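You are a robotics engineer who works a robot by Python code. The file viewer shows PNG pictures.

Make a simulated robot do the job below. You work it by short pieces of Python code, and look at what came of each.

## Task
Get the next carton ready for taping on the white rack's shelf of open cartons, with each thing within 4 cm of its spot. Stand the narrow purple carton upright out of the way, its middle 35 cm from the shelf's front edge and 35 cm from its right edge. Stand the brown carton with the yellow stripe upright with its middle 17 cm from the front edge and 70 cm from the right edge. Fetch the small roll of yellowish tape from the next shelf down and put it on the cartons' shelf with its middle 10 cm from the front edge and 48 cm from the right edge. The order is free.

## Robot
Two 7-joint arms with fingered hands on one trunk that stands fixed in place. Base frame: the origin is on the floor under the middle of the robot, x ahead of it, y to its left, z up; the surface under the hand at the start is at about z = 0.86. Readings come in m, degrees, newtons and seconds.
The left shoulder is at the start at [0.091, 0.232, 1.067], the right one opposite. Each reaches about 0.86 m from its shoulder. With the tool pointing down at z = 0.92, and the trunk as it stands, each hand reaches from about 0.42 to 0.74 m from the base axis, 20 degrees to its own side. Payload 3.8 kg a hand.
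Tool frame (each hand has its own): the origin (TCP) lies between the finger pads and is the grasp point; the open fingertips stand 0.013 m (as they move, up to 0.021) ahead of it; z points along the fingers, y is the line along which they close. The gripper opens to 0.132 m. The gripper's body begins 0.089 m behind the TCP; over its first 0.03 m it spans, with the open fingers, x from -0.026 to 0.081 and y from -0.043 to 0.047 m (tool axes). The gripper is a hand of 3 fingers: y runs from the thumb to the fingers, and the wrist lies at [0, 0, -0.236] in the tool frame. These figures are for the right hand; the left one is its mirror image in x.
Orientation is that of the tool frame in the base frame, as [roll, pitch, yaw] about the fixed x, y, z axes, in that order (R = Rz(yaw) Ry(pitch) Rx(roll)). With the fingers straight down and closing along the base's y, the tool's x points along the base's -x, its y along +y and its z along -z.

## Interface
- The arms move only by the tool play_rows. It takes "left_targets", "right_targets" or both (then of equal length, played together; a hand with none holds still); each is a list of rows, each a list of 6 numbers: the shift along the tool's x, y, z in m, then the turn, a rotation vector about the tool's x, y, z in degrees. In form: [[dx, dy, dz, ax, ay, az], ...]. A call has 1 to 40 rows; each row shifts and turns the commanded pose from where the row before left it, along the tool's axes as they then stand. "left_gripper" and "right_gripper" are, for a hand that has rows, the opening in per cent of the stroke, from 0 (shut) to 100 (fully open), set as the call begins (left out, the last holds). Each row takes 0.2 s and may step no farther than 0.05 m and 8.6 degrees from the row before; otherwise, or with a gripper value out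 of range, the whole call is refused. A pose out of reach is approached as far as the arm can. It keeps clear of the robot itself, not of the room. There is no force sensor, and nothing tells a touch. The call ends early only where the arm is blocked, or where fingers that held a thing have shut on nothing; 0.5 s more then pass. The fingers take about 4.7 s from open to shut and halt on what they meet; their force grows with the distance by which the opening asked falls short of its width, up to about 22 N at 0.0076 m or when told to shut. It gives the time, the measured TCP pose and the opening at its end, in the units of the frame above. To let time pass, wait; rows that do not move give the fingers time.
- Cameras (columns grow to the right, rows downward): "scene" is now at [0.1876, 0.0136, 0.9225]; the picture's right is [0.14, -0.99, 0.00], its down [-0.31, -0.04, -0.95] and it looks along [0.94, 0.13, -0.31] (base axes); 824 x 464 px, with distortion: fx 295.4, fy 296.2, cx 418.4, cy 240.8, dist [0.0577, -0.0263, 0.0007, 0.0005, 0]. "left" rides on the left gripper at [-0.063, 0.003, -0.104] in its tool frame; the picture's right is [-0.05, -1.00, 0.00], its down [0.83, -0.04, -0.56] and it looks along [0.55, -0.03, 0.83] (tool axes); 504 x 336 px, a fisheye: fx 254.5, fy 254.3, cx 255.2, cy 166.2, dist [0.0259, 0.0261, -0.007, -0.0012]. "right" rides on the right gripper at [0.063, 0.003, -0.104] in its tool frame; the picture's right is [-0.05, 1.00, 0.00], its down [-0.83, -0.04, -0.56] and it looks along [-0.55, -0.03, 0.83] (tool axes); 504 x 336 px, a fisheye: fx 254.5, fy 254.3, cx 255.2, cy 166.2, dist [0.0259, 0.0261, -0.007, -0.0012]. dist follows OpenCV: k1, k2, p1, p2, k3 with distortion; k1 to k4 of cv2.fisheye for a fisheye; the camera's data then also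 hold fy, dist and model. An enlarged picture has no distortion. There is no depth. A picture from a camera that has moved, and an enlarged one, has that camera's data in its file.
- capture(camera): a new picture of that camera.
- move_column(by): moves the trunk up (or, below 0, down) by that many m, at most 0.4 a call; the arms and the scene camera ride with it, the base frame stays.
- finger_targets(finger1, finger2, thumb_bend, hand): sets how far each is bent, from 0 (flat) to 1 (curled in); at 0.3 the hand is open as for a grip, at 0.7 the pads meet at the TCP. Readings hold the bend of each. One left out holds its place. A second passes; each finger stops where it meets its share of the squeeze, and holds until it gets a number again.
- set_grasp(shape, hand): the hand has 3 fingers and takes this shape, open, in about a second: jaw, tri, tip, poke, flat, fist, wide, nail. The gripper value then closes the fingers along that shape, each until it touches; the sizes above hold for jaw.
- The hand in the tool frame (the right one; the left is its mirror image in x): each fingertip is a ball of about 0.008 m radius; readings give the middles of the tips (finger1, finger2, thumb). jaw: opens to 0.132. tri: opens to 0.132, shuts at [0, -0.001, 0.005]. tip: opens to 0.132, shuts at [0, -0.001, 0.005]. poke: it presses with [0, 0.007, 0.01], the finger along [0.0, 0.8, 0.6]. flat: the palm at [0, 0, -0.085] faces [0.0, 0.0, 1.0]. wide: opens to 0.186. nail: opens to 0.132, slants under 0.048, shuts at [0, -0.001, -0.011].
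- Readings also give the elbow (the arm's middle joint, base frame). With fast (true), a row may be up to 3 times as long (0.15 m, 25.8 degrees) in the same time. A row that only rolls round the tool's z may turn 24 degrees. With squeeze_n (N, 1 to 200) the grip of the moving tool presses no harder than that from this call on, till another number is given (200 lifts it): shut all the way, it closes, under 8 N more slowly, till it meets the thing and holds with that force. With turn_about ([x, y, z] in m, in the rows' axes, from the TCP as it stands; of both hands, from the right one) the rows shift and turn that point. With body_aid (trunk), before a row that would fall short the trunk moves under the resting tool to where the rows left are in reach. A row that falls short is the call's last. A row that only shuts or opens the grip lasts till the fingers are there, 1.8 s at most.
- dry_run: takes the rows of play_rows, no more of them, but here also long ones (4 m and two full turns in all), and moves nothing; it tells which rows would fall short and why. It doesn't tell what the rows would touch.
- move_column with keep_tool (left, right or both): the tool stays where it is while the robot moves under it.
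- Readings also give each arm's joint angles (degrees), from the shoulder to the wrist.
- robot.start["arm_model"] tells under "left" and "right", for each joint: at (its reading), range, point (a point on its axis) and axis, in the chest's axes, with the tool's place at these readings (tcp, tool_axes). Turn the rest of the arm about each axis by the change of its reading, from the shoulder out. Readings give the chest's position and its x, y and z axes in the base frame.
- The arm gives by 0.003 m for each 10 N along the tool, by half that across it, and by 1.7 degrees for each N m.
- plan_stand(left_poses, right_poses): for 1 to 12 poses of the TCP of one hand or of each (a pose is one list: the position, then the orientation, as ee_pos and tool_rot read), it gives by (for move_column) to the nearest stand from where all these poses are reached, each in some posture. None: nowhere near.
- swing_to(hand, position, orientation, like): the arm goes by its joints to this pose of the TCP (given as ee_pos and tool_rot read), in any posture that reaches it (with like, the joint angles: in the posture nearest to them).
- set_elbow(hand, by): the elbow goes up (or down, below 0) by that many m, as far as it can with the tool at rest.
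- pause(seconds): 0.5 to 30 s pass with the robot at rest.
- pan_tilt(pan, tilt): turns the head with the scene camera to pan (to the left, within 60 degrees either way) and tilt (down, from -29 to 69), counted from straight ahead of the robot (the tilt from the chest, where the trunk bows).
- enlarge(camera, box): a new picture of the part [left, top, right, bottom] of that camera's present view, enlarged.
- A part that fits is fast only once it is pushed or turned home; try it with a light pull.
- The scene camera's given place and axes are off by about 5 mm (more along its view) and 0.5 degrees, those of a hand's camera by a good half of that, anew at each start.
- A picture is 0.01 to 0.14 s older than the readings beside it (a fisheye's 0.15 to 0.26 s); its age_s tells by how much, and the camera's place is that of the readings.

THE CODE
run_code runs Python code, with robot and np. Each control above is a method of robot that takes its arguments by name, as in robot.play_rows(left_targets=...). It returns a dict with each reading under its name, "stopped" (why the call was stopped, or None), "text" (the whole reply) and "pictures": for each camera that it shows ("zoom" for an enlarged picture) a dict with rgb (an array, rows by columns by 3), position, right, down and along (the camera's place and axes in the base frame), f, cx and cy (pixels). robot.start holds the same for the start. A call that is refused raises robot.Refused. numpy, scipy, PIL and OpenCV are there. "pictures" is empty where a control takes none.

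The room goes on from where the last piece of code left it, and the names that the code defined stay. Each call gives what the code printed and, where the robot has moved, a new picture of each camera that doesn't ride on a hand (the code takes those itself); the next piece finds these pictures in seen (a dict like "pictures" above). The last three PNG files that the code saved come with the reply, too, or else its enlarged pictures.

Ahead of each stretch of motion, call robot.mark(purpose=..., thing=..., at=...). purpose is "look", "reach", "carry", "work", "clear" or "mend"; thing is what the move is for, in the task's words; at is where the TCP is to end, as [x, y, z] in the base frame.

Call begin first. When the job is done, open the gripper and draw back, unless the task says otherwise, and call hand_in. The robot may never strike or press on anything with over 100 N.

Request:
begin()

```text
The code runs in /workdir/runs/start0.
t: 0.0
left_ee_pos: [0.3717, -0.0302, 1.0486]
left_tool_rot: [180.0, 0.0, -180.0]
left_opening: 0.132
left_shape: jaw
left_bend: [0.3, 0.3, 0.3]
left_fingertips: [[-0.0122, 0.074, 0.0041], [0.0116, 0.0735, 0.0048], [-0.0004, -0.0746, 0.0042]]
left_joint angles: [140.9, 40.8, -65.4, 101.0, -61.5, 101.6, 7.0]
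left_elbow: [0.3805, 0.2576, 1.2112]
right_ee_pos: [0.3941, -0.4804, 1.102]
right_tool_rot: [180.0, 0.2, 180.0]
right_opening: 0.1318
right_shape: jaw
right_bend: [0.3, 0.3, 0.3]
right_fingertips: [[0.0121, 0.0742, 0.0056], [-0.0121, 0.0741, 0.0048], [0.0002, -0.0749, 0.0042]]
right_joint angles: [42.8, 120.1, 11.7, 85.7, -61.6, 114.7, 103.7]
right_elbow: [0.1289, -0.5167, 1.1985]
trunk travel left (down, up): [-0.353, 0.128]
chest position: [0.0459, 0.0009, 1.0533]
chest axes: [[0.8764, -0.0002, -0.4815], [0.0002, 1.0, 0.0], [0.4815, -0.0001, 0.8764]]
head pan, tilt: [8.1, 18.0]
at 0 s; pictures: scene
```

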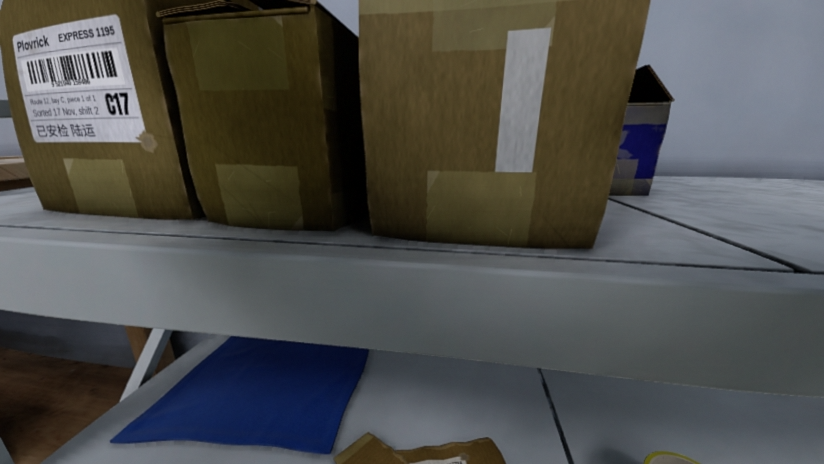

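```python
import json
from PIL import Image
print({k:v for k,v in robot.start.items() if k not in('pictures',)})
def save(p,name,scale=1):
    im=Image.fromarray(p['rgb'])
    if scale!=1: im=im.resize((int(im.width*scale),int(im.height*scale)),Image.LANCZOS)
    im.save(name)
P={}
for c in ['left','right']:
    r=robot.capture(camera=c)
    p=r['pictures'][c]; P[c+'0']=p
    print({k:v for k,v in p.items() if k!='rgb'})
    save(p,c+'0.png',2)
P['s0']=robot.start['pictures']['scene']
print({k:v for k,v in P['s0'].items() if k!='rgb'})
```

```text
{'stopped': None, 'text': 't: 0.0\nleft_ee_pos: [0.3717, -0.0302, 1.0486]\nleft_tool_rot: [180.0, 0.0, -180.0]\nleft_opening: 0.132\nleft_shape: jaw\nleft_bend: [0.3, 0.3, 0.3]\nleft_fingertips: [[-0.0122, 0.074, 0.0041], [0.0116, 0.0735, 0.0048], [-0.0004, -0.0746, 0.0042]]\nleft_joint angles: [140.9, 40.8, -65.4, 101.0, -61.5, 101.6, 7.0]\nleft_elbow: [0.3805, 0.2576, 1.2112]\nright_ee_pos: [0.3941, -0.4804, 1.102]\nright_tool_rot: [180.0, 0.2, 180.0]\nright_opening: 0.1318\nright_shape: jaw\nright_bend: [0.3, 0.3, 0.3]\nright_fingertips: [[0.0121, 0.0742, 0.0056], [-0.0121, 0.0741, 0.0048], [0.0002, -0.0749, 0.0042]]\nright_joint angles: [42.8, 120.1, 11.7, 85.7, -61.6, 114.7, 103.7]\nright_elbow: [0.1289, -0.5167, 1.1985]\ntrunk travel left (down, up): [-0.353, 0.128]\nchest position: [0.0459, 0.0009, 1.0533]\nchest axes: [[0.8764, -0.0002, -0.4815], [0.0002, 1.0, 0.0], [0.4815, -0.0001, 0.8764]]\nhead pan, tilt: [8.1, 18.0]', 't': 0.0, 'left_ee_pos': [0.3717, -0.0302, 1.0486], 'left_tool_rot': [180.0, 0.0, -180.0], 'left_opening': 0.132, 'left_shape': 'jaw', 'left_bend': [0.3, 0.3, 0.3], 'left_fingertips': [[-0.0122, 0.074, 0.0041], [0.0116, 0.0735, 0.0048], [-0.0004, -0.0746, 0.0042]], 'left_joint angles': [140.9, 40.8,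 -65.4, 101.0, -61.5, 101.6, 7.0], 'left_elbow': [0.3805, 0.2576, 1.2112], 'right_ee_pos': [0.3941, -0.4804, 1.102], 'right_tool_rot': [180.0, 0.2, 180.0], 'right_opening': 0.1318, 'right_shape': 'jaw', 'right_bend': [0.3, 0.3, 0.3], 'right_fingertips': [[0.0121, 0.0742, 0.0056], [-0.0121, 0.0741, 0.0048], [0.0002, -0.0749, 0.0042]], 'right_joint angles': [42.8, 120.1, 11.7, 85.7, -61.6, 114.7, 103.7], 'right_elbow': [0.1289, -0.5167, 1.1985], 'trunk travel left (down, up)': [-0.353, 0.128], 'chest position': [0.0459, 0.0009, 1.0533], 'chest axes': [[0.8764, -0.0002, -0.4815], [0.0002, 1.0, 0.0], [0.4815, -0.0001, 0.8764]], 'head pan, tilt': [8.1, 18.0], 'arm_model': {'left': {'at': [140.87, 40.81, -65.37, 100.95, -61.52, 101.59, 7.02], 'range': [[-66.0, 170.0], [-23.0, 147.0], [-147.0, 147.0], [2.0, 144.0], [-164.0, 164.0], [-115.0, 115.0], [-172.0, 172.0]], 'point': [[0.02, 0.1739, 0.0], [0.0329, 0.2322, 0.0346], [0.0888, 0.2489, 0.1117], [0.2165, 0.2596, 0.2998], [0.2136, 0.1667, 0.3358], [0.1728, -0.0301, 0.3598], [0.1993, -0.0301, 0.3116]], 'axis': [[0.0, -0.9553, -0.2955], [-0.7757, -0.1865, 0.6029], [-0.5782, -0.1728, -0.7974], [0.8106, -0.2336, -0.5371], [0.2016, 0.9723, -0.1186], [0.8698, -0.1221, 0.478], [-0.4816, 0.0002, 0.8764]], 'slides': [False, False, False, False, False, False, False], 'tcp': [0.2866, -0.0301, 0.1527], 'tool_axes': [[-0.8764, -0.0002, -0.4816], [0.0, 1.0, -0.0003], [0.4816, -0.0002, -0.8764]]}, 'right': {'at': [42.76, 120.13, 11.72, 85.66, -61.57, 114.68, 103.75], 'range': [[-66.0, 170.0], [-23.0, 147.0], [-147.0, 147.0], [2.0, 144.0], [-164.0, 164.0], [-115.0, 115.0], [-172.0, 172.0]], 'point': [[0.02, -0.1739, 0.0], [0.0339, -0.2413, 0.0052], [0.0191, -0.3267, 0.0482], [0.0021, -0.5175, 0.1712], [0.0508, -0.5236, 0.258], [0.1664, -0.4801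, 0.4183], [0.1929, -0.4801, 0.3701]], 'axis': [[0.0, -0.9553, 0.2955], [-0.7343, -0.2006, -0.6485], [-0.152, -0.8825, 0.4451], [-0.797, 0.3758, 0.4729], [0.5714, 0.2152, 0.792], [-0.2072, 0.9716, -0.1145], [0.4829, -0.0002, -0.8757]], 'slides': [False, False, False, False, False, False, False], 'tcp': [0.2805, -0.4801, 0.2113], 'tool_axes': [[-0.8757, 0.0009, -0.4829], [0.0009, 1.0, 0.0003], [0.4829, -0.0002, -0.8757]]}}}
{'position': array([ 0.4335, -0.027 ,  1.1524]), 'right': array([ 5.320e-02, -9.986e-01, -2.000e-04]), 'down': array([-0.8303, -0.0442,  0.5554]), 'along': array([-0.5547, -0.0294, -0.8316]), 'f': 254.5, 'cx': 255.2, 'cy': 166.2, 'fy': 254.3, 'dist': array([ 0.0259,  0.0261, -0.007 , -0.0012]), 'model': 'fisheye', 'age_s': 0.178}
{'position': array([ 0.3302, -0.476 ,  1.2072]), 'right': array([5.470e-02, 9.985e-01, 4.000e-04]), 'down': array([ 0.8294, -0.0457,  0.5568]), 'along': array([ 0.5559, -0.0301, -0.8306]), 'f': 254.5, 'cx': 255.2, 'cy': 166.2, 'fy': 254.3, 'dist': array([ 0.0259,  0.0261, -0.007 , -0.0012]), 'model': 'fisheye', 'age_s': 0.182}
{'position': array([0.1876, 0.0136, 0.9225]), 'right': array([ 0.1413, -0.99  ,  0.    ]), 'down': array([-0.3058, -0.0437, -0.9511]), 'along': array([ 0.9415,  0.1344, -0.3089]), 'f': 295.4, 'cx': 418.4, 'cy': 240.8, 'fy': 296.2, 'dist': array([ 0.0577, -0.0263,  0.0007,  0.0005,  0.    ]), 'model': 'radial', 'age_s': 0.033}
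at 0 s; pictures: left0.png, right0.png
```

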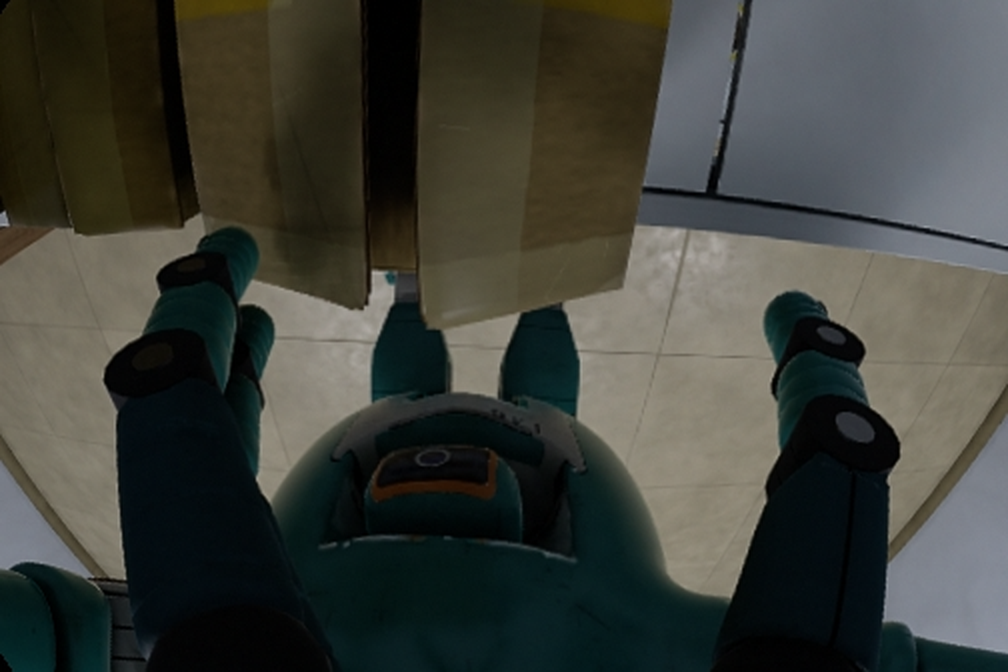

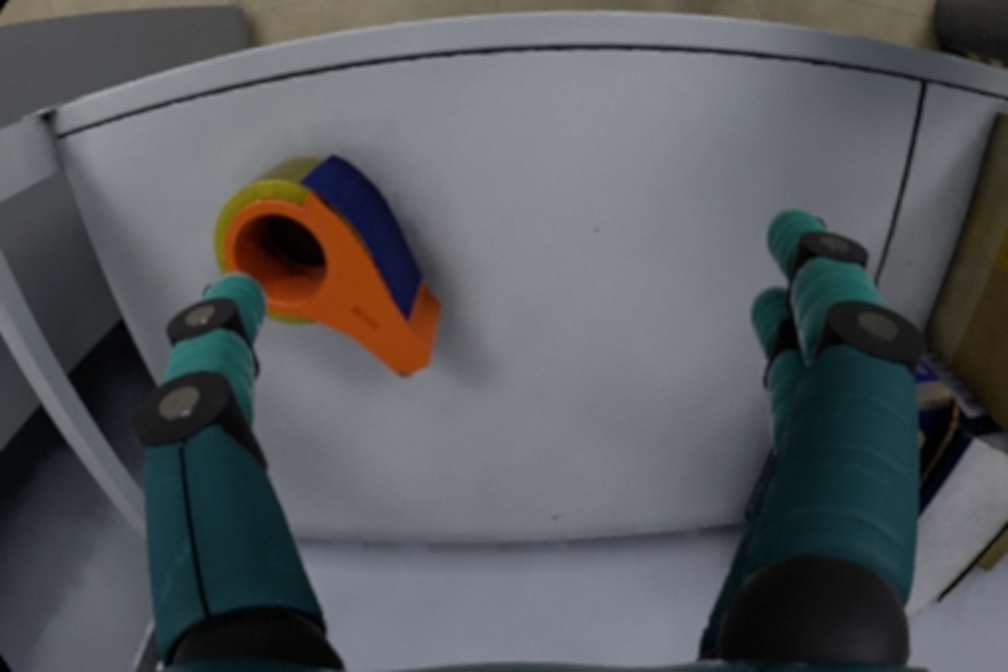

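```python
robot.mark(purpose="look", thing="the rack's shelves", at=[0.3941,-0.4804,1.102])
r=robot.pan_tilt(pan=-35,tilt=18)
print(r['text'])
p=robot.capture(camera='scene')['pictures']['scene']; P['s1']=p
print({k:v for k,v in p.items() if k!='rgb'})
save(p,'s1.png',2)
```

```text
t: 1.5
left_ee_pos: [0.3717, -0.0301, 1.0486]
left_tool_rot: [180.0, 0.0, -180.0]
left_opening: 0.132
left_shape: jaw
left_bend: [0.3, 0.3, 0.3]
left_fingertips: [[-0.0122, 0.074, 0.0041], [0.0116, 0.0735, 0.0048], [-0.0004, -0.0746, 0.0042]]
left_joint angles: [140.9, 40.8, -65.4, 101.0, -61.5, 101.6, 7.0]
left_elbow: [0.3805, 0.2576, 1.2112]
right_ee_pos: [0.3942, -0.4803, 1.102]
right_tool_rot: [180.0, 0.2, -179.9]
right_opening: 0.1318
right_shape: jaw
right_bend: [0.3, 0.3, 0.3]
right_fingertips: [[0.0121, 0.0742, 0.0056], [-0.0121, 0.0741, 0.0048], [0.0002, -0.0749, 0.0042]]
right_joint angles: [42.8, 120.1, 11.7, 85.7, -61.6, 114.7, 103.7]
right_elbow: [0.1289, -0.5167, 1.1985]
trunk travel left (down, up): [-0.353, 0.128]
chest position: [0.0459, 0.0009, 1.0533]
chest axes: [[0.8764, 0.0, -0.4815], [0.0, 1.0, 0.0], [0.4815, 0.0, 0.8764]]
head pan, tilt: [-34.4, 18.0]
{'position': array([ 0.1716, -0.0547,  0.9225]), 'right': array([-0.5652, -0.825 ,  0.    ]), 'down': array([-0.2548,  0.1746, -0.9511]), 'along': array([ 0.7846, -0.5375, -0.3089]), 'f': 295.4, 'cx': 418.4, 'cy': 240.8, 'fy': 296.2, 'dist': array([ 0.0577, -0.0263,  0.0007,  0.0005,  0.    ]), 'model': 'radial', 'age_s': 0.03}
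at 1 s; pictures: scene, s1.png
```

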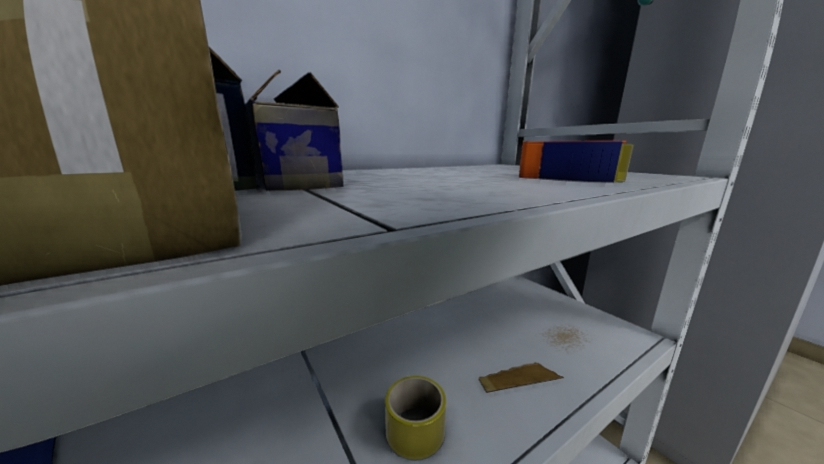

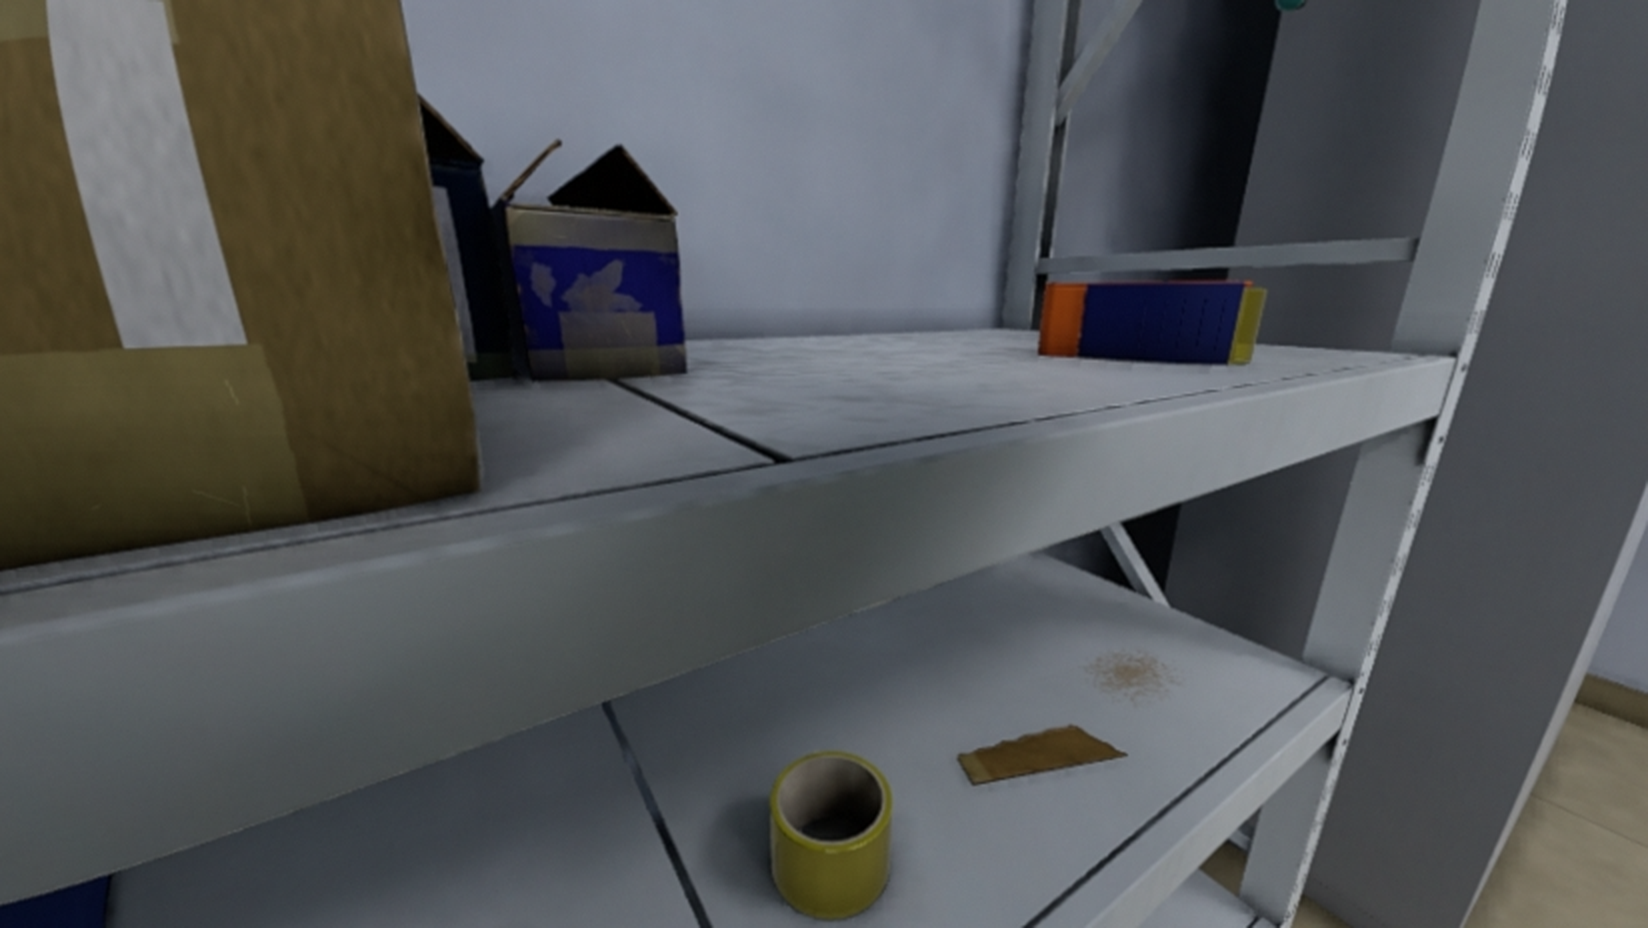

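```python
import cv2
from scipy.spatial.transform import Rotation as Rot
np.set_printoptions(precision=4,suppress=True,linewidth=160)
def Kof(p): return np.array([[p['f'],0,p['cx']],[0,p.get('fy',p['f']),p['cy']],[0,0,1.]])
def Rof(p): return np.array([p['right'],p['down'],p['along']]).T
def ray(p,u,v):
    pt=np.array([[[u,v]]],float); m=p.get('model')
    if m=='fisheye': n=cv2.fisheye.undistortPoints(pt,Kof(p),np.array(p['dist'],float))
    elif m=='radial': n=cv2.undistortPointsIter(pt,Kof(p),np.array(p['dist'],float),None,None,(3,100,1e-9))
    else: n=cv2.undistortPoints(pt,Kof(p),None)
    d=Rof(p)@np.array([n[0,0,0],n[0,0,1],1.]); return d/np.linalg.norm(d)
def hit(p,u,v,val,ax=2):
    d=ray(p,u,v); o=np.array(p['position']); return o+d*(val-o[ax])/d[ax]
def proj(p,X):
    X=np.atleast_2d(np.array(X,float)); c=(X-np.array(p['position']))@Rof(p); m=p.get('model')
    if m=='fisheye':
        r=np.hypot(c[:,0],c[:,1]); th=np.arctan2(r,c[:,2]); k=p['dist']
        td=th*(1+k[0]*th**2+k[1]*th**4+k[2]*th**6+k[3]*th**8)
        return np.c_[p['f']*td*c[:,0]/r+p['cx'],p['fy']*td*c[:,1]/r+p['cy']]
    d=np.array(p['dist'],float) if m=='radial' else None
    return cv2.projectPoints(c,np.zeros(3),np.zeros(3),Kof(p),d)[0][:,0]
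def tri(obs):
    A=np.zeros((3,3));b=np.zeros(3)
    for p,u,v in obs:
        d=ray(p,u,v);M=np.eye(3)-np.outer(d,d);A+=M;b+=M@np.array(p['position'])
    X=np.linalg.solve(A,b)
    return X,[np.round(proj(p,X)[0]-[u,v],1) for p,u,v in obs]
# seam junction
print(tri([(P['s0'],803,271),(P['s1'],393,230),(P['right0'],925/2,80/2),(P['left0'],712/2,194/2)]))
print(tri([(P['right0'],925/2,80/2),(P['left0'],712/2,194/2)]))
for z in [0.86]:
    for uv in [(48,112),(58,136),(300,40),(560,12),(800,30),(1000,68),(560,46),(925,80),(880,275),(160,385),(120,305),(300,540),(520,543),(740,524)]:
        print(uv,hit(P['right0'],uv[0]/2,uv[1]/2,z))
    for uv in [(640,224),(800,240),(1000,272),(712,194),(745,10)]:
        print('L',uv,hit(P['left0'],uv[0]/2,uv[1]/2,z))
    for uv in [(372,234),(592,248),(205,221),(335,230),(42,209),(195,219),(650,195),(610,196)]:
        print('s0',uv,hit(P['s0'],*uv,z))
    for uv in [(480,490),(530,379),(687,373),(1455,356),(1005,329)]:
        print('s1',uv,hit(P['s1'],uv[0]/2,uv[1]/2,z))
r=robot.pan_tilt(pan=-10,tilt=-29)
p=robot.capture(camera='scene')['pictures']['scene']; P['s2']=p
save(p,'s2.png',2)
```

```text
(array([ 0.348 , -0.1548,  0.8632]), [array([6.1, 0.6]), array([1.3, 2.4]), array([0.7, 2.5]), array([-0.8,  1. ])])
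(array([ 0.3466, -0.1561,  0.8612]), [array([-0.6,  1.2]), array([-0.6,  1.7])])
(48, 112) [ 0.3202 -0.8616  0.86  ]
(58, 136) [ 0.3427 -0.858   0.86  ]
(300, 40) [ 0.3207 -0.6156  0.86  ]
(560, 12) [ 0.3206 -0.4439  0.86  ]
(800, 30) [ 0.3232 -0.2759  0.86  ]
(1000, 68) [ 0.3199 -0.0667  0.86  ]
(560, 46) [ 0.3429 -0.4446  0.86  ]
(925, 80) [ 0.3444 -0.1541  0.86  ]
(880, 275) [ 0.5187 -0.1528  0.86  ]
(160, 385) [ 0.6087 -0.8587  0.86  ]
(120, 305) [ 0.5105 -0.8602  0.86  ]
(300, 540) [ 0.8761 -0.7831  0.86  ]
(520, 543) [ 0.8738 -0.4939  0.86  ]
(740, 524) [ 0.8735 -0.2116  0.86  ]
L (640, 224) [ 0.3239 -0.1137  0.86  ]
L (800, 240) [ 0.3247 -0.2305  0.86  ]
L (1000, 272) [ 0.3242 -0.4585  0.86  ]
L (712, 194) [ 0.3485 -0.157   0.86  ]
L (745, 10) [ 0.4617 -0.1566  0.86  ]
s0 (372, 234) [0.3893 0.0769 0.86  ]
s0 (592, 248) [ 0.3792 -0.0691  0.86  ]
s0 (205, 221) [0.4062 0.2261 0.86  ]
s0 (335, 230) [0.3956 0.108  0.86  ]
s0 (42, 209) [0.4271 0.4251 0.86  ]
s0 (195, 219) [0.4112 0.24   0.86  ]
s0 (650, 195) [ 0.6022 -0.2193  0.86  ]
s0 (610, 196) [ 0.5891 -0.1685  0.86  ]
s1 (480, 490) [ 0.3885 -0.0634  0.86  ]
s1 (530, 379) [ 0.6493 -0.1165  0.86  ]
s1 (687, 373) [ 0.6213 -0.2215  0.86  ]
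s1 (1455, 356) [ 0.3181 -0.835   0.86  ]
s1 (1005, 329) [ 0.8282 -0.8303  0.86  ]
at 3 s; pictures: scene, s2.png
```

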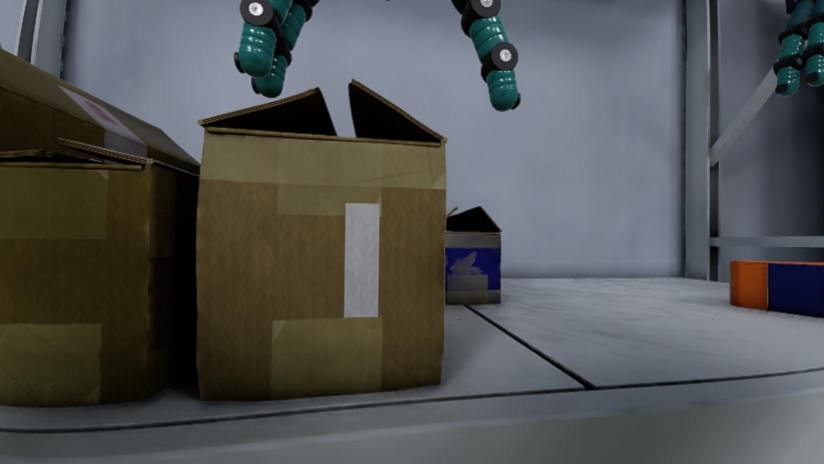

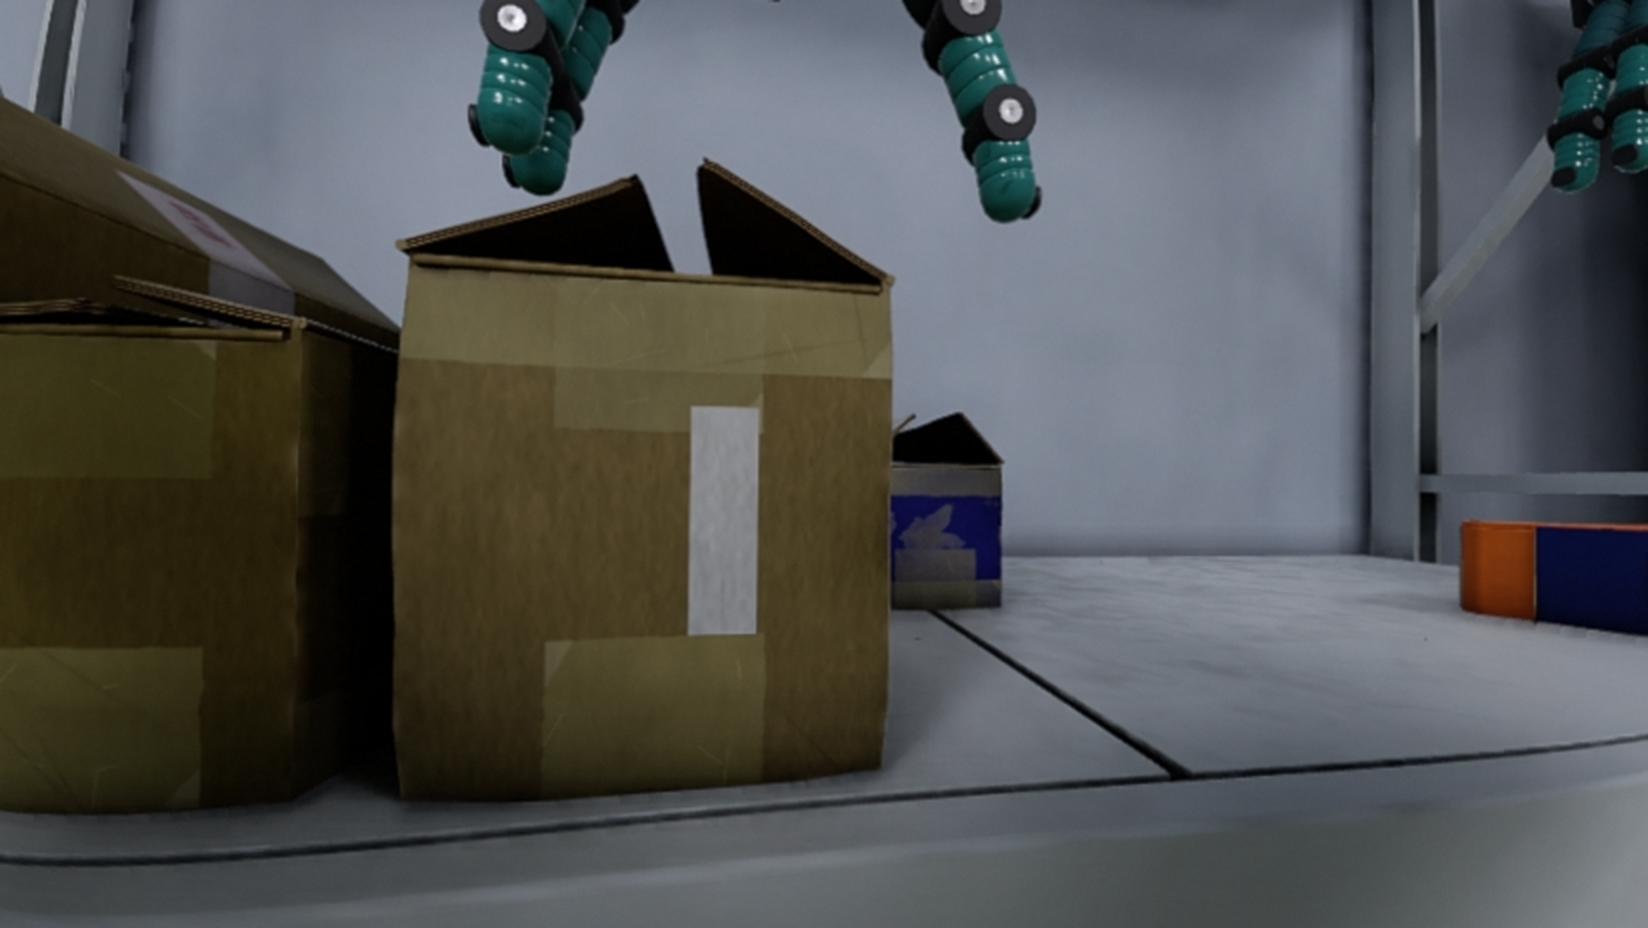

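```python
print(r['text'])
p=P['s2'];print({k:v for k,v in p.items() if k!='rgb'})
for uv in [(1370,0),(800,0),(130,0),(1370,555),(130,150)]:
    print(uv,hit(p,uv[0]/2,uv[1]/2,0.875,0))
print('lower shelf')
for uv in [(1352,683),(1085,927)]:
    print(uv,hit(P['s1'],uv[0]/2,uv[1]/2,0.322,0))
for uv in [(1330,676),(1028,926)]:
    print(uv,hit(P['s1'],uv[0]/2,uv[1]/2,0.346,0))
for uv in [(605,705),(706,926)]:
    print(uv,hit(P['s1'],uv[0]/2,uv[1]/2,-0.155,1))
print(hit(P['s1'],1352/2,683/2,-0.86,1))
print('beam bottom',[hit(P['s1'],u/2,v/2,0.322,0) for u,v in [(0,905),(605,702),(1440,415)]])
print('box')
print(tri([(P['s0'],592,248),(P['s1'],240,245),(P['s2'],441,384)]))
for uv in [(400,245),(890,282),(706,160),(636,178),(402,797),(882,768)]:
    print(uv,hit(p,uv[0]/2,uv[1]/2,0.378,0))
print(tri([(P['s2'],445,141),(P['left0'],625/2,287/2)]))
print(tri([(P['s2'],353,80),(P['left0'],428/2,330/2)]))
print(tri([(P['s2'],318,89),(P['left0'],364/2,309/2)]))
z=robot.enlarge(camera='scene',box=[500,0,824,182])['pictures']['zoom']; save(z,'z1.png')
z=robot.enlarge(camera='right',box=[380,20,504,320])['pictures']['zoom']; save(z,'z2.png'); P['zr0']=z
print({k:v for k,v in z.items() if k!='rgb'})
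```

```text
t: 2.8
left_ee_pos: [0.3717, -0.0301, 1.0486]
left_tool_rot: [180.0, 0.0, -180.0]
left_opening: 0.132
left_shape: jaw
left_bend: [0.3, 0.3, 0.3]
left_fingertips: [[-0.0122, 0.074, 0.0041], [0.0116, 0.0735, 0.0048], [-0.0004, -0.0746, 0.0042]]
left_joint angles: [140.9, 40.8, -65.4, 101.0, -61.5, 101.6, 7.0]
left_elbow: [0.3805, 0.2576, 1.2112]
right_ee_pos: [0.3942, -0.4803, 1.102]
right_tool_rot: [180.0, 0.2, 180.0]
right_opening: 0.1318
right_shape: jaw
right_bend: [0.3, 0.3, 0.3]
right_fingertips: [[0.0121, 0.0742, 0.0056], [-0.0121, 0.0741, 0.0048], [0.0002, -0.0749, 0.0042]]
right_joint angles: [42.8, 120.1, 11.7, 85.7, -61.6, 114.7, 103.7]
right_elbow: [0.1289, -0.5167, 1.1985]
trunk travel left (down, up): [-0.353, 0.128]
chest position: [0.0459, 0.0009, 1.0533]
chest axes: [[0.8764, 0.0, -0.4815], [0.0, 1.0, 0.0], [0.4815, 0.0, 0.8764]]
head pan, tilt: [-10.0, 0.0]
cut short: leg 1
{'position': array([ 0.184 , -0.0162,  0.9526]), 'right': array([-0.1728, -0.985 ,  0.    ]), 'down': array([-0.0002,  0.    , -1.    ]), 'along': array([ 0.985 , -0.1728, -0.0002]), 'f': 295.4, 'cx': 418.4, 'cy': 240.8, 'fy': 296.2, 'dist': array([ 0.0577, -0.0263,  0.0007,  0.0005,  0.    ]), 'model': 'radial', 'age_s': 0.016}
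(1370, 0) [ 0.875  -0.8748  1.608 ]
(800, 0) [ 0.875  -0.0944  1.5033]
(130, 0) [0.875  0.5651 1.4231]
(1370, 555) [ 0.875  -0.8745  0.8532]
(130, 150) [0.875  0.5553 1.2722]
lower shelf
(1352, 683) [ 0.322  -0.8493  0.5028]
(1085, 927) [ 0.322  -0.3599  0.5124]
(1330, 676) [ 0.346  -0.8716  0.4883]
(1028, 926) [ 0.346  -0.3323  0.5068]
(605, 705) [ 0.7654 -0.155   0.4897]
(706, 926) [ 0.4838 -0.155   0.4874]
[ 0.324  -0.86    0.4971]
beam bottom [array([0.322 , 0.0304, 0.8158]), array([ 0.322 , -0.0802,  0.8138]), array([ 0.322 , -0.8682,  0.8012])]
box
(array([ 0.3615, -0.0617,  0.8663]), [array([ 0.6, -0.9]), array([-0.9,  2.6]), array([ 0.6, -1.6])])
(400, 245) [0.378  0.0778 1.0207]
(890, 282) [ 0.378  -0.0684  1.0196]
(706, 160) [ 0.378  -0.0082  1.054 ]
(636, 178) [0.378  0.0129 1.0464]
(402, 797) [0.378  0.0769 0.8621]
(882, 768) [ 0.378  -0.0655  0.8573]
(array([ 0.3615, -0.0653,  1.0147]), [array([ 2.1, -1.2]), array([-1.9, -1.4])])
(array([ 0.3614, -0.0093,  1.0452]), [array([0.8, 0.4]), array([-0.9,  0.2])])
(array([0.362 , 0.0097, 1.038 ]), [array([1.6, 1.3]), array([-1.6,  1. ])])
{'position': array([ 0.3303, -0.476 ,  1.2072]), 'right': array([0.0545, 0.9985, 0.0004]), 'down': array([ 0.8294, -0.0455,  0.5568]), 'along': array([ 0.5559, -0.03  , -0.8307]), 'f': 257.8, 'cx': -27.1, 'cy': 243.1, 'age_s': 0.165}
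at 3 s; pictures: z1.png, z2.png
```

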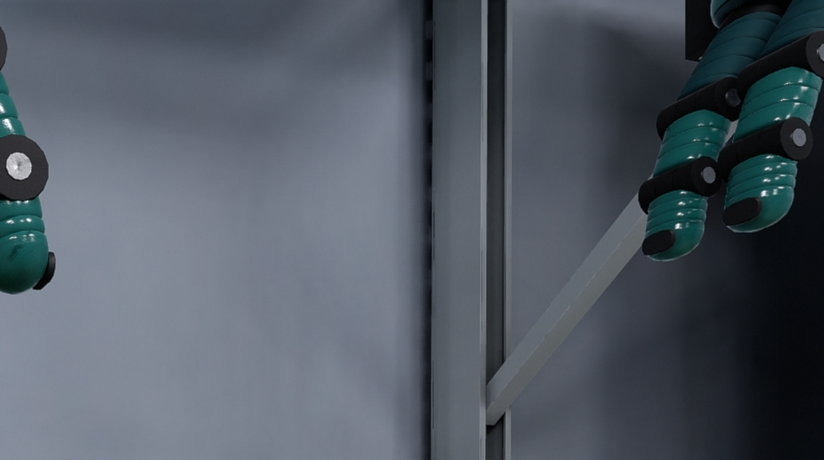

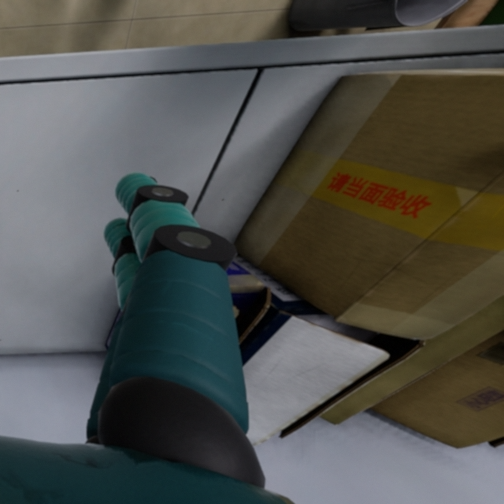

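```python
z=robot.enlarge(camera='scene',box=[400,190,540,320])['pictures']['zoom']; save(z,'z1.png'); P['zs2']=z
print({k:v for k,v in z.items() if k!='rgb'},z['rgb'].shape)
z=robot.enlarge(camera='right',box=[350,150,504,320])['pictures']['zoom']; save(z,'z2.png',2); P['zr1']=z
zz=P['zr0']
for uv in [(234,248),(322,102)]:
    print(uv,hit(zz,*uv,0.862))
def Rt(tilt,yaw=0,roll=0):
    # tool z: down tilted forward by tilt, heading yaw ; y axis to the left
    return Rot.from_euler('z',yaw,degrees=True)*Rot.from_euler('y',-tilt,degrees=True)*Rot.from_euler('xyz',[180,0,180],degrees=True)*Rot.from_euler('z',roll,degrees=True)
def rpy(R): return [float(a) for a in R.as_euler('xyz',degrees=True)]
print(Rt(40).as_matrix())
for t in [0,20,30,45,60]:
    print(t,robot.plan_stand(right_poses=[[0.68,-0.17,0.93]+rpy(Rt(t)),[0.66,-0.51,0.93]+rpy(Rt(t)),[0.66,-0.51,0.98]+rpy(Rt(t))])['text'])
for t in [45,60,75,90]:
    print('tape',t,robot.plan_stand(right_poses=[[0.44,-0.24,0.54]+rpy(Rt(t)),[0.26,-0.30,0.58]+rpy(Rt(t))])['text'])
for uv in [(830,918),(772,860),(890,860)]: print(hit(P['s1'],uv[0]/2,uv[1]/2,0.50))
```

```text
{'position': array([ 0.184 , -0.0162,  0.9526]), 'right': array([-0.1728, -0.985 ,  0.    ]), 'down': array([-0.0002,  0.    , -1.    ]), 'along': array([ 0.985 , -0.1728, -0.0002]), 'f': 1051.4, 'cx': 230.3, 'cy': 179.9, 'age_s': 0.016} (460, 824, 3)
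(234, 248) [ 0.5943 -0.0631  0.862 ]
(322, 102) [ 0.3838 -0.0663  0.862 ]
[[-0.766   0.      0.6428]
 [ 0.      1.      0.    ]
 [-0.6428  0.     -0.766 ]]
0 by: None
20 by: 0.0
30 by: 0.0
45 by: 0.0
60 by: 0.0
tape 45 by: 0.0
tape 60 by: 0.0
tape 75 by: 0.0
solution.py:74: UserWarning: Gimbal lock detected. Setting third angle to zero since it is not possible to uniquely determine all angles.
tape 90 by: -0.1
[ 0.4302 -0.2259  0.5   ]
[ 0.4921 -0.2132  0.5   ]
[ 0.4404 -0.2887  0.5   ]
at 3 s; pictures: scene, z1.png, z2.png
```

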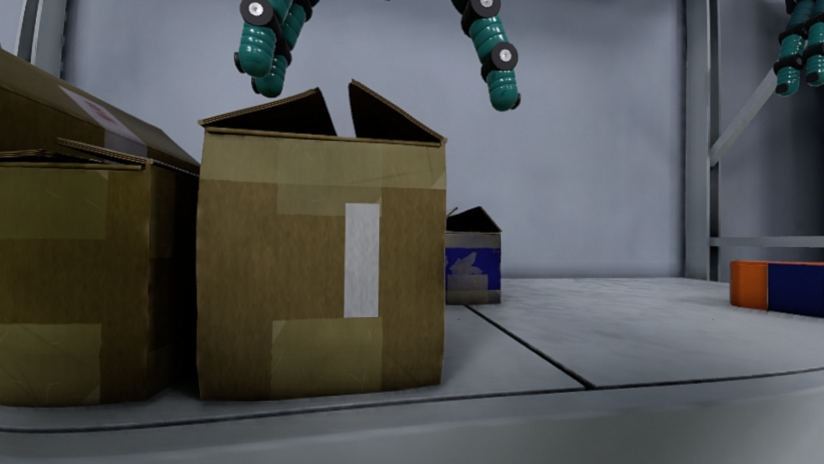

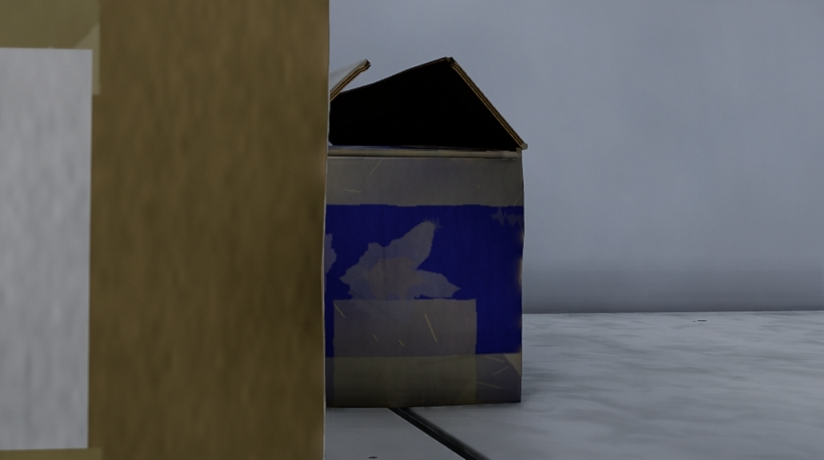

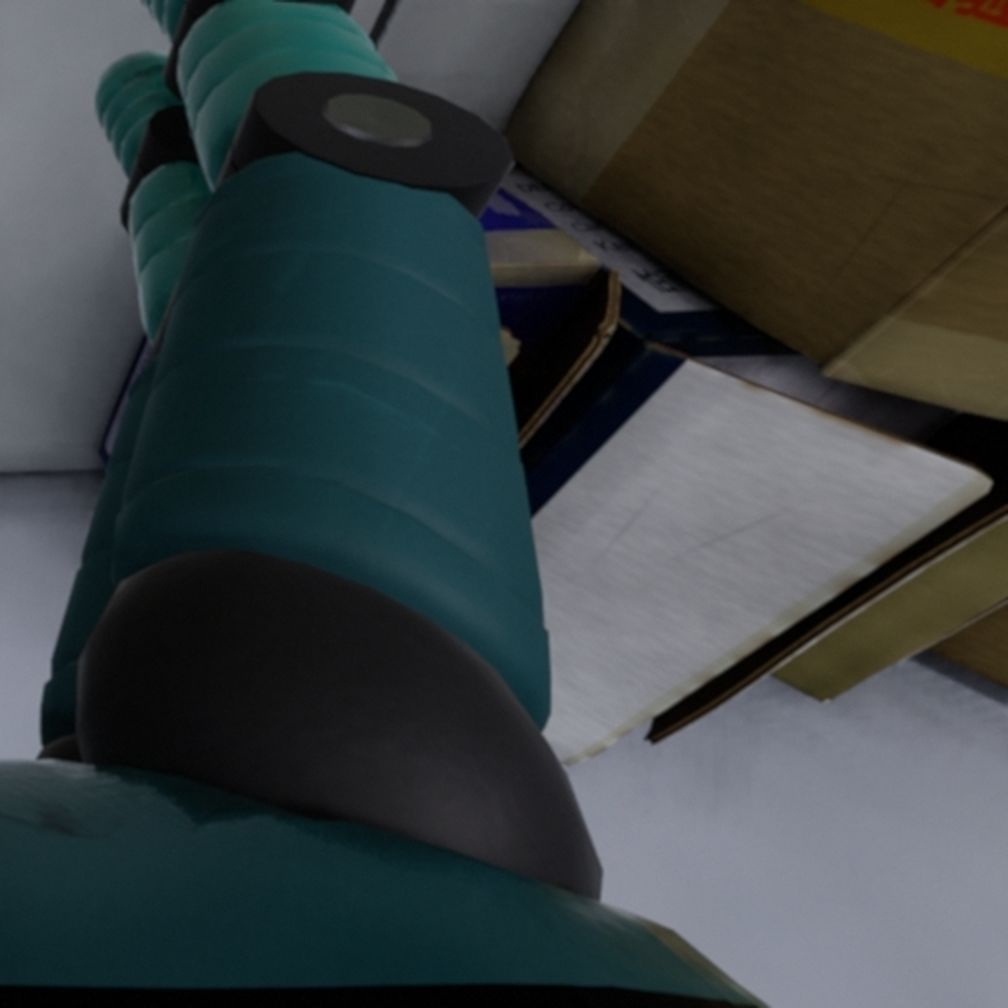

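```python
from scipy.spatial.transform import Slerp, RotationSpline
from scipy.interpolate import CubicSpline, PchipInterpolator
import warnings; warnings.filterwarnings('ignore')
S=dict(r)
def upd(r):
    S.update({k:v for k,v in r.items() if k!='pictures'})
    return r
def pose(h): return np.array(S[h+'_ee_pos']),Rot.from_euler('xyz',S[h+'_tool_rot'],degrees=True)
def dense(p0,R0,wps,blend=0.03):
    # piecewise path with rounded corners; returns dense positions, rotations
    ps=[np.array(p0,float)]+[np.array(w[0],float) for w in wps]; Rs=[R0]+[w[1] for w in wps]
    L=[max(np.linalg.norm(ps[i+1]-ps[i]),np.degrees((Rs[i].inv()*Rs[i+1]).magnitude())*0.05/8.6,1e-5) for i in range(len(wps))]
    s=np.r_[0,np.cumsum(L)]; N=600; ss=np.linspace(0,s[-1],N)
    X=np.c_[[np.interp(ss,s,np.array(ps)[:,k]) for k in range(3)]].T
    Q=Slerp(s,Rot.concatenate(Rs))(np.clip(ss,0,s[-1])).as_quat()
    for i in range(1,N):
        if Q[i]@Q[i-1]<0: Q[i]*=-1
    Y=np.c_[X,Q]
    if blend>0 and len(wps)>1:
        w=int(blend/(s[-1]/N)); Z=Y.copy()
        for i in range(N):
            k=min(w,i,N-1-i); Z[i]=Y[i-k:i+k+1].mean(0)
        Y=Z
    return Y[:,:3],Rot.from_quat(Y[:,3:])
def plan(h,wps,v=0.04,w=8.0,blend=0.03,n=None,start=None,ramp=3):
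    p0,R0=start if start is not None else pose(h)
    X,R=dense(p0,R0,wps,blend)
    d=np.maximum(np.linalg.norm(np.diff(X,axis=0),axis=1)/v,np.degrees((R[:-1].inv()*R[1:]).magnitude())/w)+1e-9
    c=np.r_[0,np.cumsum(d)]
    def prof(n): return np.array([min(1,(i+0.7)/ramp,(n-i-0.3)/ramp) for i in range(n)])
    if n is None:
        n=1
        while prof(n).sum()<c[-1]: n+=1
    t=np.cumsum(prof(n)); t=t/t[-1]*c[-1]
    t=np.clip(t,0,c[-1])
    Xs=np.c_[[np.interp(t,c,X[:,k]) for k in range(3)]].T; Rs=Slerp(c,R)(t)
    rows=[];pp,RR=p0,R0
    for i in range(n):
        rows.append([float(a) for a in np.r_[RR.inv().apply(Xs[i]-pp),(RR.inv()*Rs[i]).as_rotvec(degrees=True)]]); pp,RR=Xs[i],Rs[i]
    return rows
def show(h):
    print('t',S['t'],'stopped',S.get('stopped'),{k:S[h+'_'+k] for k in ['ee_pos','tool_rot','opening','bend','fingertips','joint angles','elbow']},S['chest position'],S['trunk travel left (down, up)'])
def go(h,wps,grip=None,extra={},**kw):
    rows=plan(h,wps,**kw); a={h+'_targets':rows}
    if grip is not None: a[h+'_gripper']=grip
    r=upd(robot.play_rows(**a,**extra)); show(h)
    tail=r['text'].split('head pan')[-1].split('\n')[1:]
    if tail: print(tail)
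    return r
def cap(c,name,scale=2):
    p=robot.capture(camera=c)['pictures'][c]; P[name]=p; save(p,name+'.png',scale); return p
def zoom(c,box,name,scale=1):
    p=robot.enlarge(camera=c,box=box)['pictures']['zoom']; P[name]=p; save(p,name+'.png',scale); return p
print('navy corner',tri([(P['s1'],483/2,162/2),(P['zr1'],650/2,343/2)]),tri([(P['s1'],483/2,162/2),(P['zr1'],618/2,320/2)]))
print('purple left flap',tri([(P['s1'],558/2,143/2),(P['zr1'],608/2,335/2),(P['zs2'],369,63)]))
print('navy tip',hit(P['zr1'],990/2,485/2,0.62,0))
print('purple', [hit(P['zs2'],u,v,0.62,0) for u,v in [(521,402),(524,148),(450,58)]])
print('purple back',hit(P['zr1'],104/2,462/2,0.862))
wps=[([0.55,-0.36,1.13],Rt(15,0,-90)),([0.69,-0.16,1.11],Rt(30,0,180))]
rows=plan('right',wps,blend=0.2); print(len(rows))
print(robot.dry_run(right_targets=rows))
```

```text
navy corner (array([ 0.6002, -0.1056,  0.9877]), [array([0.6, 0.8]), array([1.7, 0.6])]) (array([ 0.5966, -0.1082,  0.9828]), [array([4.4, 5.6]), array([11. ,  4.3])])
purple left flap (array([ 0.5817, -0.1421,  0.9986]), [array([-0.1,  1. ]), array([1.8, 0.8]), array([ 1.9, -0.3])])
navy tip [ 0.62   -0.0271  1.0385]
purple [array([ 0.62  , -0.2233,  0.8542]), array([ 0.62  , -0.2247,  0.9666]), array([ 0.62  , -0.1902,  1.0058])]
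purple back [ 0.8596 -0.2073  0.862 ]
26
{'stopped': None, 'text': 'right hand would fall short: row 18, 19, 20, 21, 22, 23, 24, 25, 26 (row 18: joint 2 at its end (1 is at the shoulder); short by 0.018 m and 6.0 degrees; another posture of the arm reaches the last pose; with body_aid the robot looks for a place from which the rows are in reach)\nright fingertips at the last pose, as now bent (base frame): [[0.702, -0.234, 1.111], [0.681, -0.234, 1.1], [0.691, -0.085, 1.106]]', 'right hand would fall short': 'row 18, 19, 20, 21, 22, 23, 24, 25, 26 (row 18: joint 2 at its end (1 is at the shoulder); short by 0.018 m and 6.0 degrees; another posture of the arm reaches the last pose; with body_aid the robot looks for a place from which the rows are in reach)', 'right fingertips at the last pose, as now bent (base frame)': [[0.702, -0.234, 1.111], [0.681, -0.234, 1.1], [0.691, -0.085, 1.106]], 'pictures': {}}
at 3 s; pictures: scene
```

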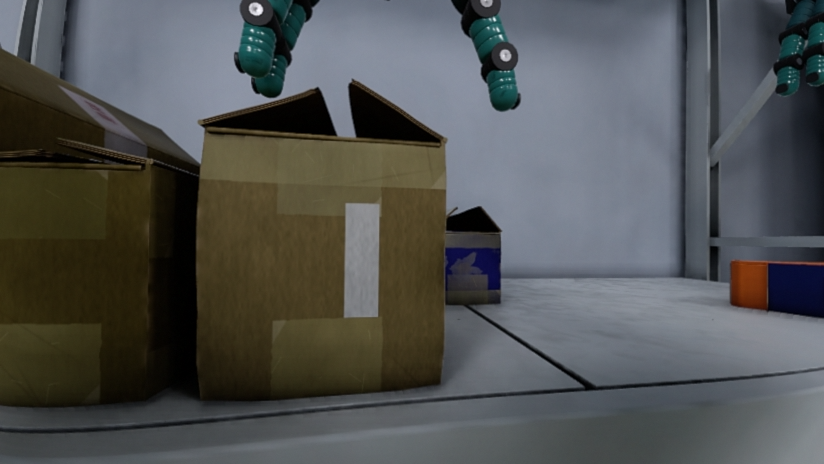

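```python
from scipy.optimize import least_squares
AM=robot.start['arm_model']
def chest(): return np.array(S['chest position']),np.array(S['chest axes']).T
def rodr(a,t):
    K=np.array([[0,-a[2],a[1]],[a[2],0,-a[0]],[-a[1],a[0],0]]); return np.eye(3)+np.sin(t)*K+(1-np.cos(t))*K@K
def fk(h,q,ch=None):
    m=AM[h]; cp,cR=ch if ch is not None else chest()
    R=cR.copy(); t=cp.copy(); pts=[]
    for i in range(7):
        a=np.array(m['axis'][i]); a/=np.linalg.norm(a); p=np.array(m['point'][i])
        pts.append(R@p+t)
        Ri=rodr(a,np.radians(q[i]-m['at'][i])); t=t+R@(p-Ri@p); R=R@Ri
    return R@np.array(m['tcp'])+t, R@np.array(m['tool_axes']).T, np.array(pts)
def ik(h,pos,Rr,q0,ch=None,wq=1e-5,margin=2):
    rg=np.array(AM[h]['range']); lo,hi=rg[:,0]+margin,rg[:,1]-margin; q0=np.clip(q0,lo+.01,hi-.01); M=Rr.as_matrix()
    def f(q):
        p,R,_=fk(h,q,ch); return np.r_[p-pos,0.3*Rot.from_matrix(M.T@R).as_rotvec(),wq*(q-q0)]
    s=least_squares(f,q0,bounds=(lo,hi),max_nfev=60)
    return s.x,np.linalg.norm(s.fun[:6])
for h in ['left','right']:
    p,R,pts=fk(h,S[h+'_joint angles']); print(p);print(pts)
rng=np.random.default_rng(0)
def allik(h,pos,Rr,n=14,ch=None):
    rg=np.array(AM[h]['range']); out=[]
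    for i in range(n):
        q,e=ik(h,np.array(pos),Rr,rng.uniform(rg[:,0],rg[:,1]),ch)
        if e<0.002: out.append((q,fk(h,q,ch)[2][3]))
    out.sort(key=lambda a:a[0][0])
    for q,e in out: print(np.round(q),e)
print('hover');allik('right',[0.69,-0.16,1.11],Rt(30,0,180))
print('grasp');allik('right',[0.72,-0.16,0.94],Rt(30,0,180))
print('place');allik('right',[0.67,-0.51,0.94],Rt(30,0,180))
```

```text
[ 0.3703 -0.0291  1.049 ]
[[ 0.0634  0.1748  1.0437]
 [ 0.0914  0.2331  1.0678]
 [ 0.1775  0.2498  1.1085]
 [ 0.3799  0.2604  1.2119]
 [ 0.3946  0.1675  1.2448]
 [ 0.3702 -0.0293  1.2853]
 [ 0.3703 -0.0293  1.2303]]
[ 0.3934 -0.4792  1.1033]
[[ 0.0634 -0.173   1.0437]
 [ 0.0781 -0.2404  1.0415]
 [ 0.0859 -0.3258  1.0863]
 [ 0.1302 -0.5167  1.2022]
 [ 0.2147 -0.5227  1.2548]
 [ 0.3931 -0.4791  1.3396]
 [ 0.3931 -0.4792  1.2846]]
hover
[ 118.   41.  -27.   68. -131.  113.  -57.] [ 0.4072 -0.2968  1.106 ]
[ 118.   42.  -28.   68. -130.  112.  -56.] [ 0.4062 -0.2995  1.1085]
[ 125.   49.  -46.   68. -114.  103.  -50.] [ 0.3916 -0.3269  1.1443]
[ 133.   -6.   65.   69.  119.  106. -113.] [ 0.3673 -0.0689  1.1165]
[146.  57. -90.  69. -84.  82. -47.] [ 0.3495 -0.341   1.2299]
[148.  57. -94.  69. -82.  80. -47.] [ 0.3453 -0.3392  1.2376]
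[ 159.   54. -116.   69.  113.  -70.  130.] [ 0.3235 -0.3221  1.2756]
grasp
[  93.   25.   -6.   76.   20. -108.  112.] [ 0.3978 -0.2611  0.9508]
[  96.   36.  -23.   76. -142.  102.  -56.] [ 0.3991 -0.3084  0.9826]
[  97.   39.  -26.   76. -139.  100.  -54.] [ 0.3989 -0.3167  0.9909]
[ 99.  -1.  31.  77. 155. 107. -98.] [ 0.3796 -0.1319  0.9466]
[ 102.   -5.   40.   77.  147.  104. -103.] [ 0.3741 -0.1078  0.9581]
[ 142.   55. -114.   77.   98.  -55.  142.] [ 0.367  -0.3364  1.2012]
place
[-64. 132.  95.  57. 102. -62.  91.] [ 0.2545 -0.4836  1.1261]
[ 78.  75. -14.  68.  68. -86.  93.] [ 0.2792 -0.4976  1.0222]
[  81.   50.   24.   69.   27. -106.   75.] [ 0.3397 -0.419   0.9544]
[ 81.  80. -26.  69.  76. -80.  95.] [ 0.2692 -0.506   1.0468]
[ 95.  88. -54.  69.  90. -70.  96.] [ 0.2573 -0.5107  1.0925]
[ 96.  88. -56.  69.  91. -69.  96.] [ 0.2567 -0.5105  1.0958]
[  99.   30.   60.   69.  156.  107. -136.] [ 0.3999 -0.308   0.985 ]
[104.  90. -68.  70. -85.  66. -84.] [ 0.2547 -0.5091  1.1112]
[ 106.   26.   72.   70.  142.  103. -144.] [ 0.4103 -0.2811  1.0144]
[ 126.   91. -100.   70.  -74.   58.  -86.] [ 0.253  -0.5007  1.1479]
[131.  26. 108.  70. -76. -79.  21.] [ 0.4079 -0.2479  1.136 ]
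at 3 s; pictures: none, as the robot has not moved
```

```python
def jpath(h,q1,q0=None,ch=None,n=9):
    q0=np.array(S[h+'_joint angles'] if q0 is None else q0,float)
    for a in np.linspace(0,1,n):
        p,R,pts=fk(h,q0+(np.array(q1)-q0)*a,ch); print(round(a,2),'tcp',p,'z',np.round(R[:,2],2),'wrist',pts[5],'elbow',pts[3])
qh,e=ik('right',np.array([0.68,-0.16,1.10]),Rt(30,0,180),np.array([140,57,-80,70,-90,85,-47.]));print(qh,e)
jpath('right',qh)
```

```text
[140.1624  58.6313 -80.5217  73.776  -90.3467  86.1669 -43.7077] 2.8437354794645895e-07
0.0 tcp [ 0.3934 -0.4792  1.1033] z [ 0. -0. -1.] wrist [ 0.3931 -0.4791  1.3396] elbow [ 0.1302 -0.5167  1.2022]
0.12 tcp [ 0.4209 -0.4937  1.0702] z [ 0.07  0.1  -0.99] wrist [ 0.4039 -0.5185  1.3047] elbow [ 0.1404 -0.5341  1.1639]
0.25 tcp [ 0.46   -0.4863  1.0373] z [ 0.12  0.19 -0.97] wrist [ 0.4314 -0.531   1.2676] elbow [ 0.166  -0.5402  1.1303]
0.38 tcp [ 0.5068 -0.4572  1.012 ] z [ 0.15  0.24 -0.96] wrist [ 0.4709 -0.5148  1.2384] elbow [ 0.2031 -0.5342  1.1068]
0.5 tcp [ 0.5554 -0.4097  0.9995] z [ 0.18  0.26 -0.95] wrist [ 0.5138 -0.4718  1.2237] elbow [ 0.2463 -0.5161  1.0976]
0.62 tcp [ 0.6    -0.3495  1.0023] z [ 0.21  0.24 -0.95] wrist [ 0.5506 -0.4072  1.2261] elbow [ 0.2892 -0.4869  1.1045]
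0.75 tcp [ 0.6365 -0.2837  1.0205] z [ 0.27  0.19 -0.94] wrist [ 0.5731 -0.3282  1.2438] elbow [ 0.3253 -0.4485  1.1274]
0.88 tcp [ 0.6633 -0.2188  1.0532] z [ 0.37  0.1  -0.93] wrist [ 0.577  -0.2432  1.2719] elbow [ 0.3488 -0.4033  1.1636]
1.0 tcp [ 0.68 -0.16  1.1 ] z [ 0.5   0.   -0.87] wrist [ 0.5619 -0.1599  1.3047] elbow [ 0.3557 -0.3542  1.2088]
at 3 s; pictures: none, as the robot has not moved
```

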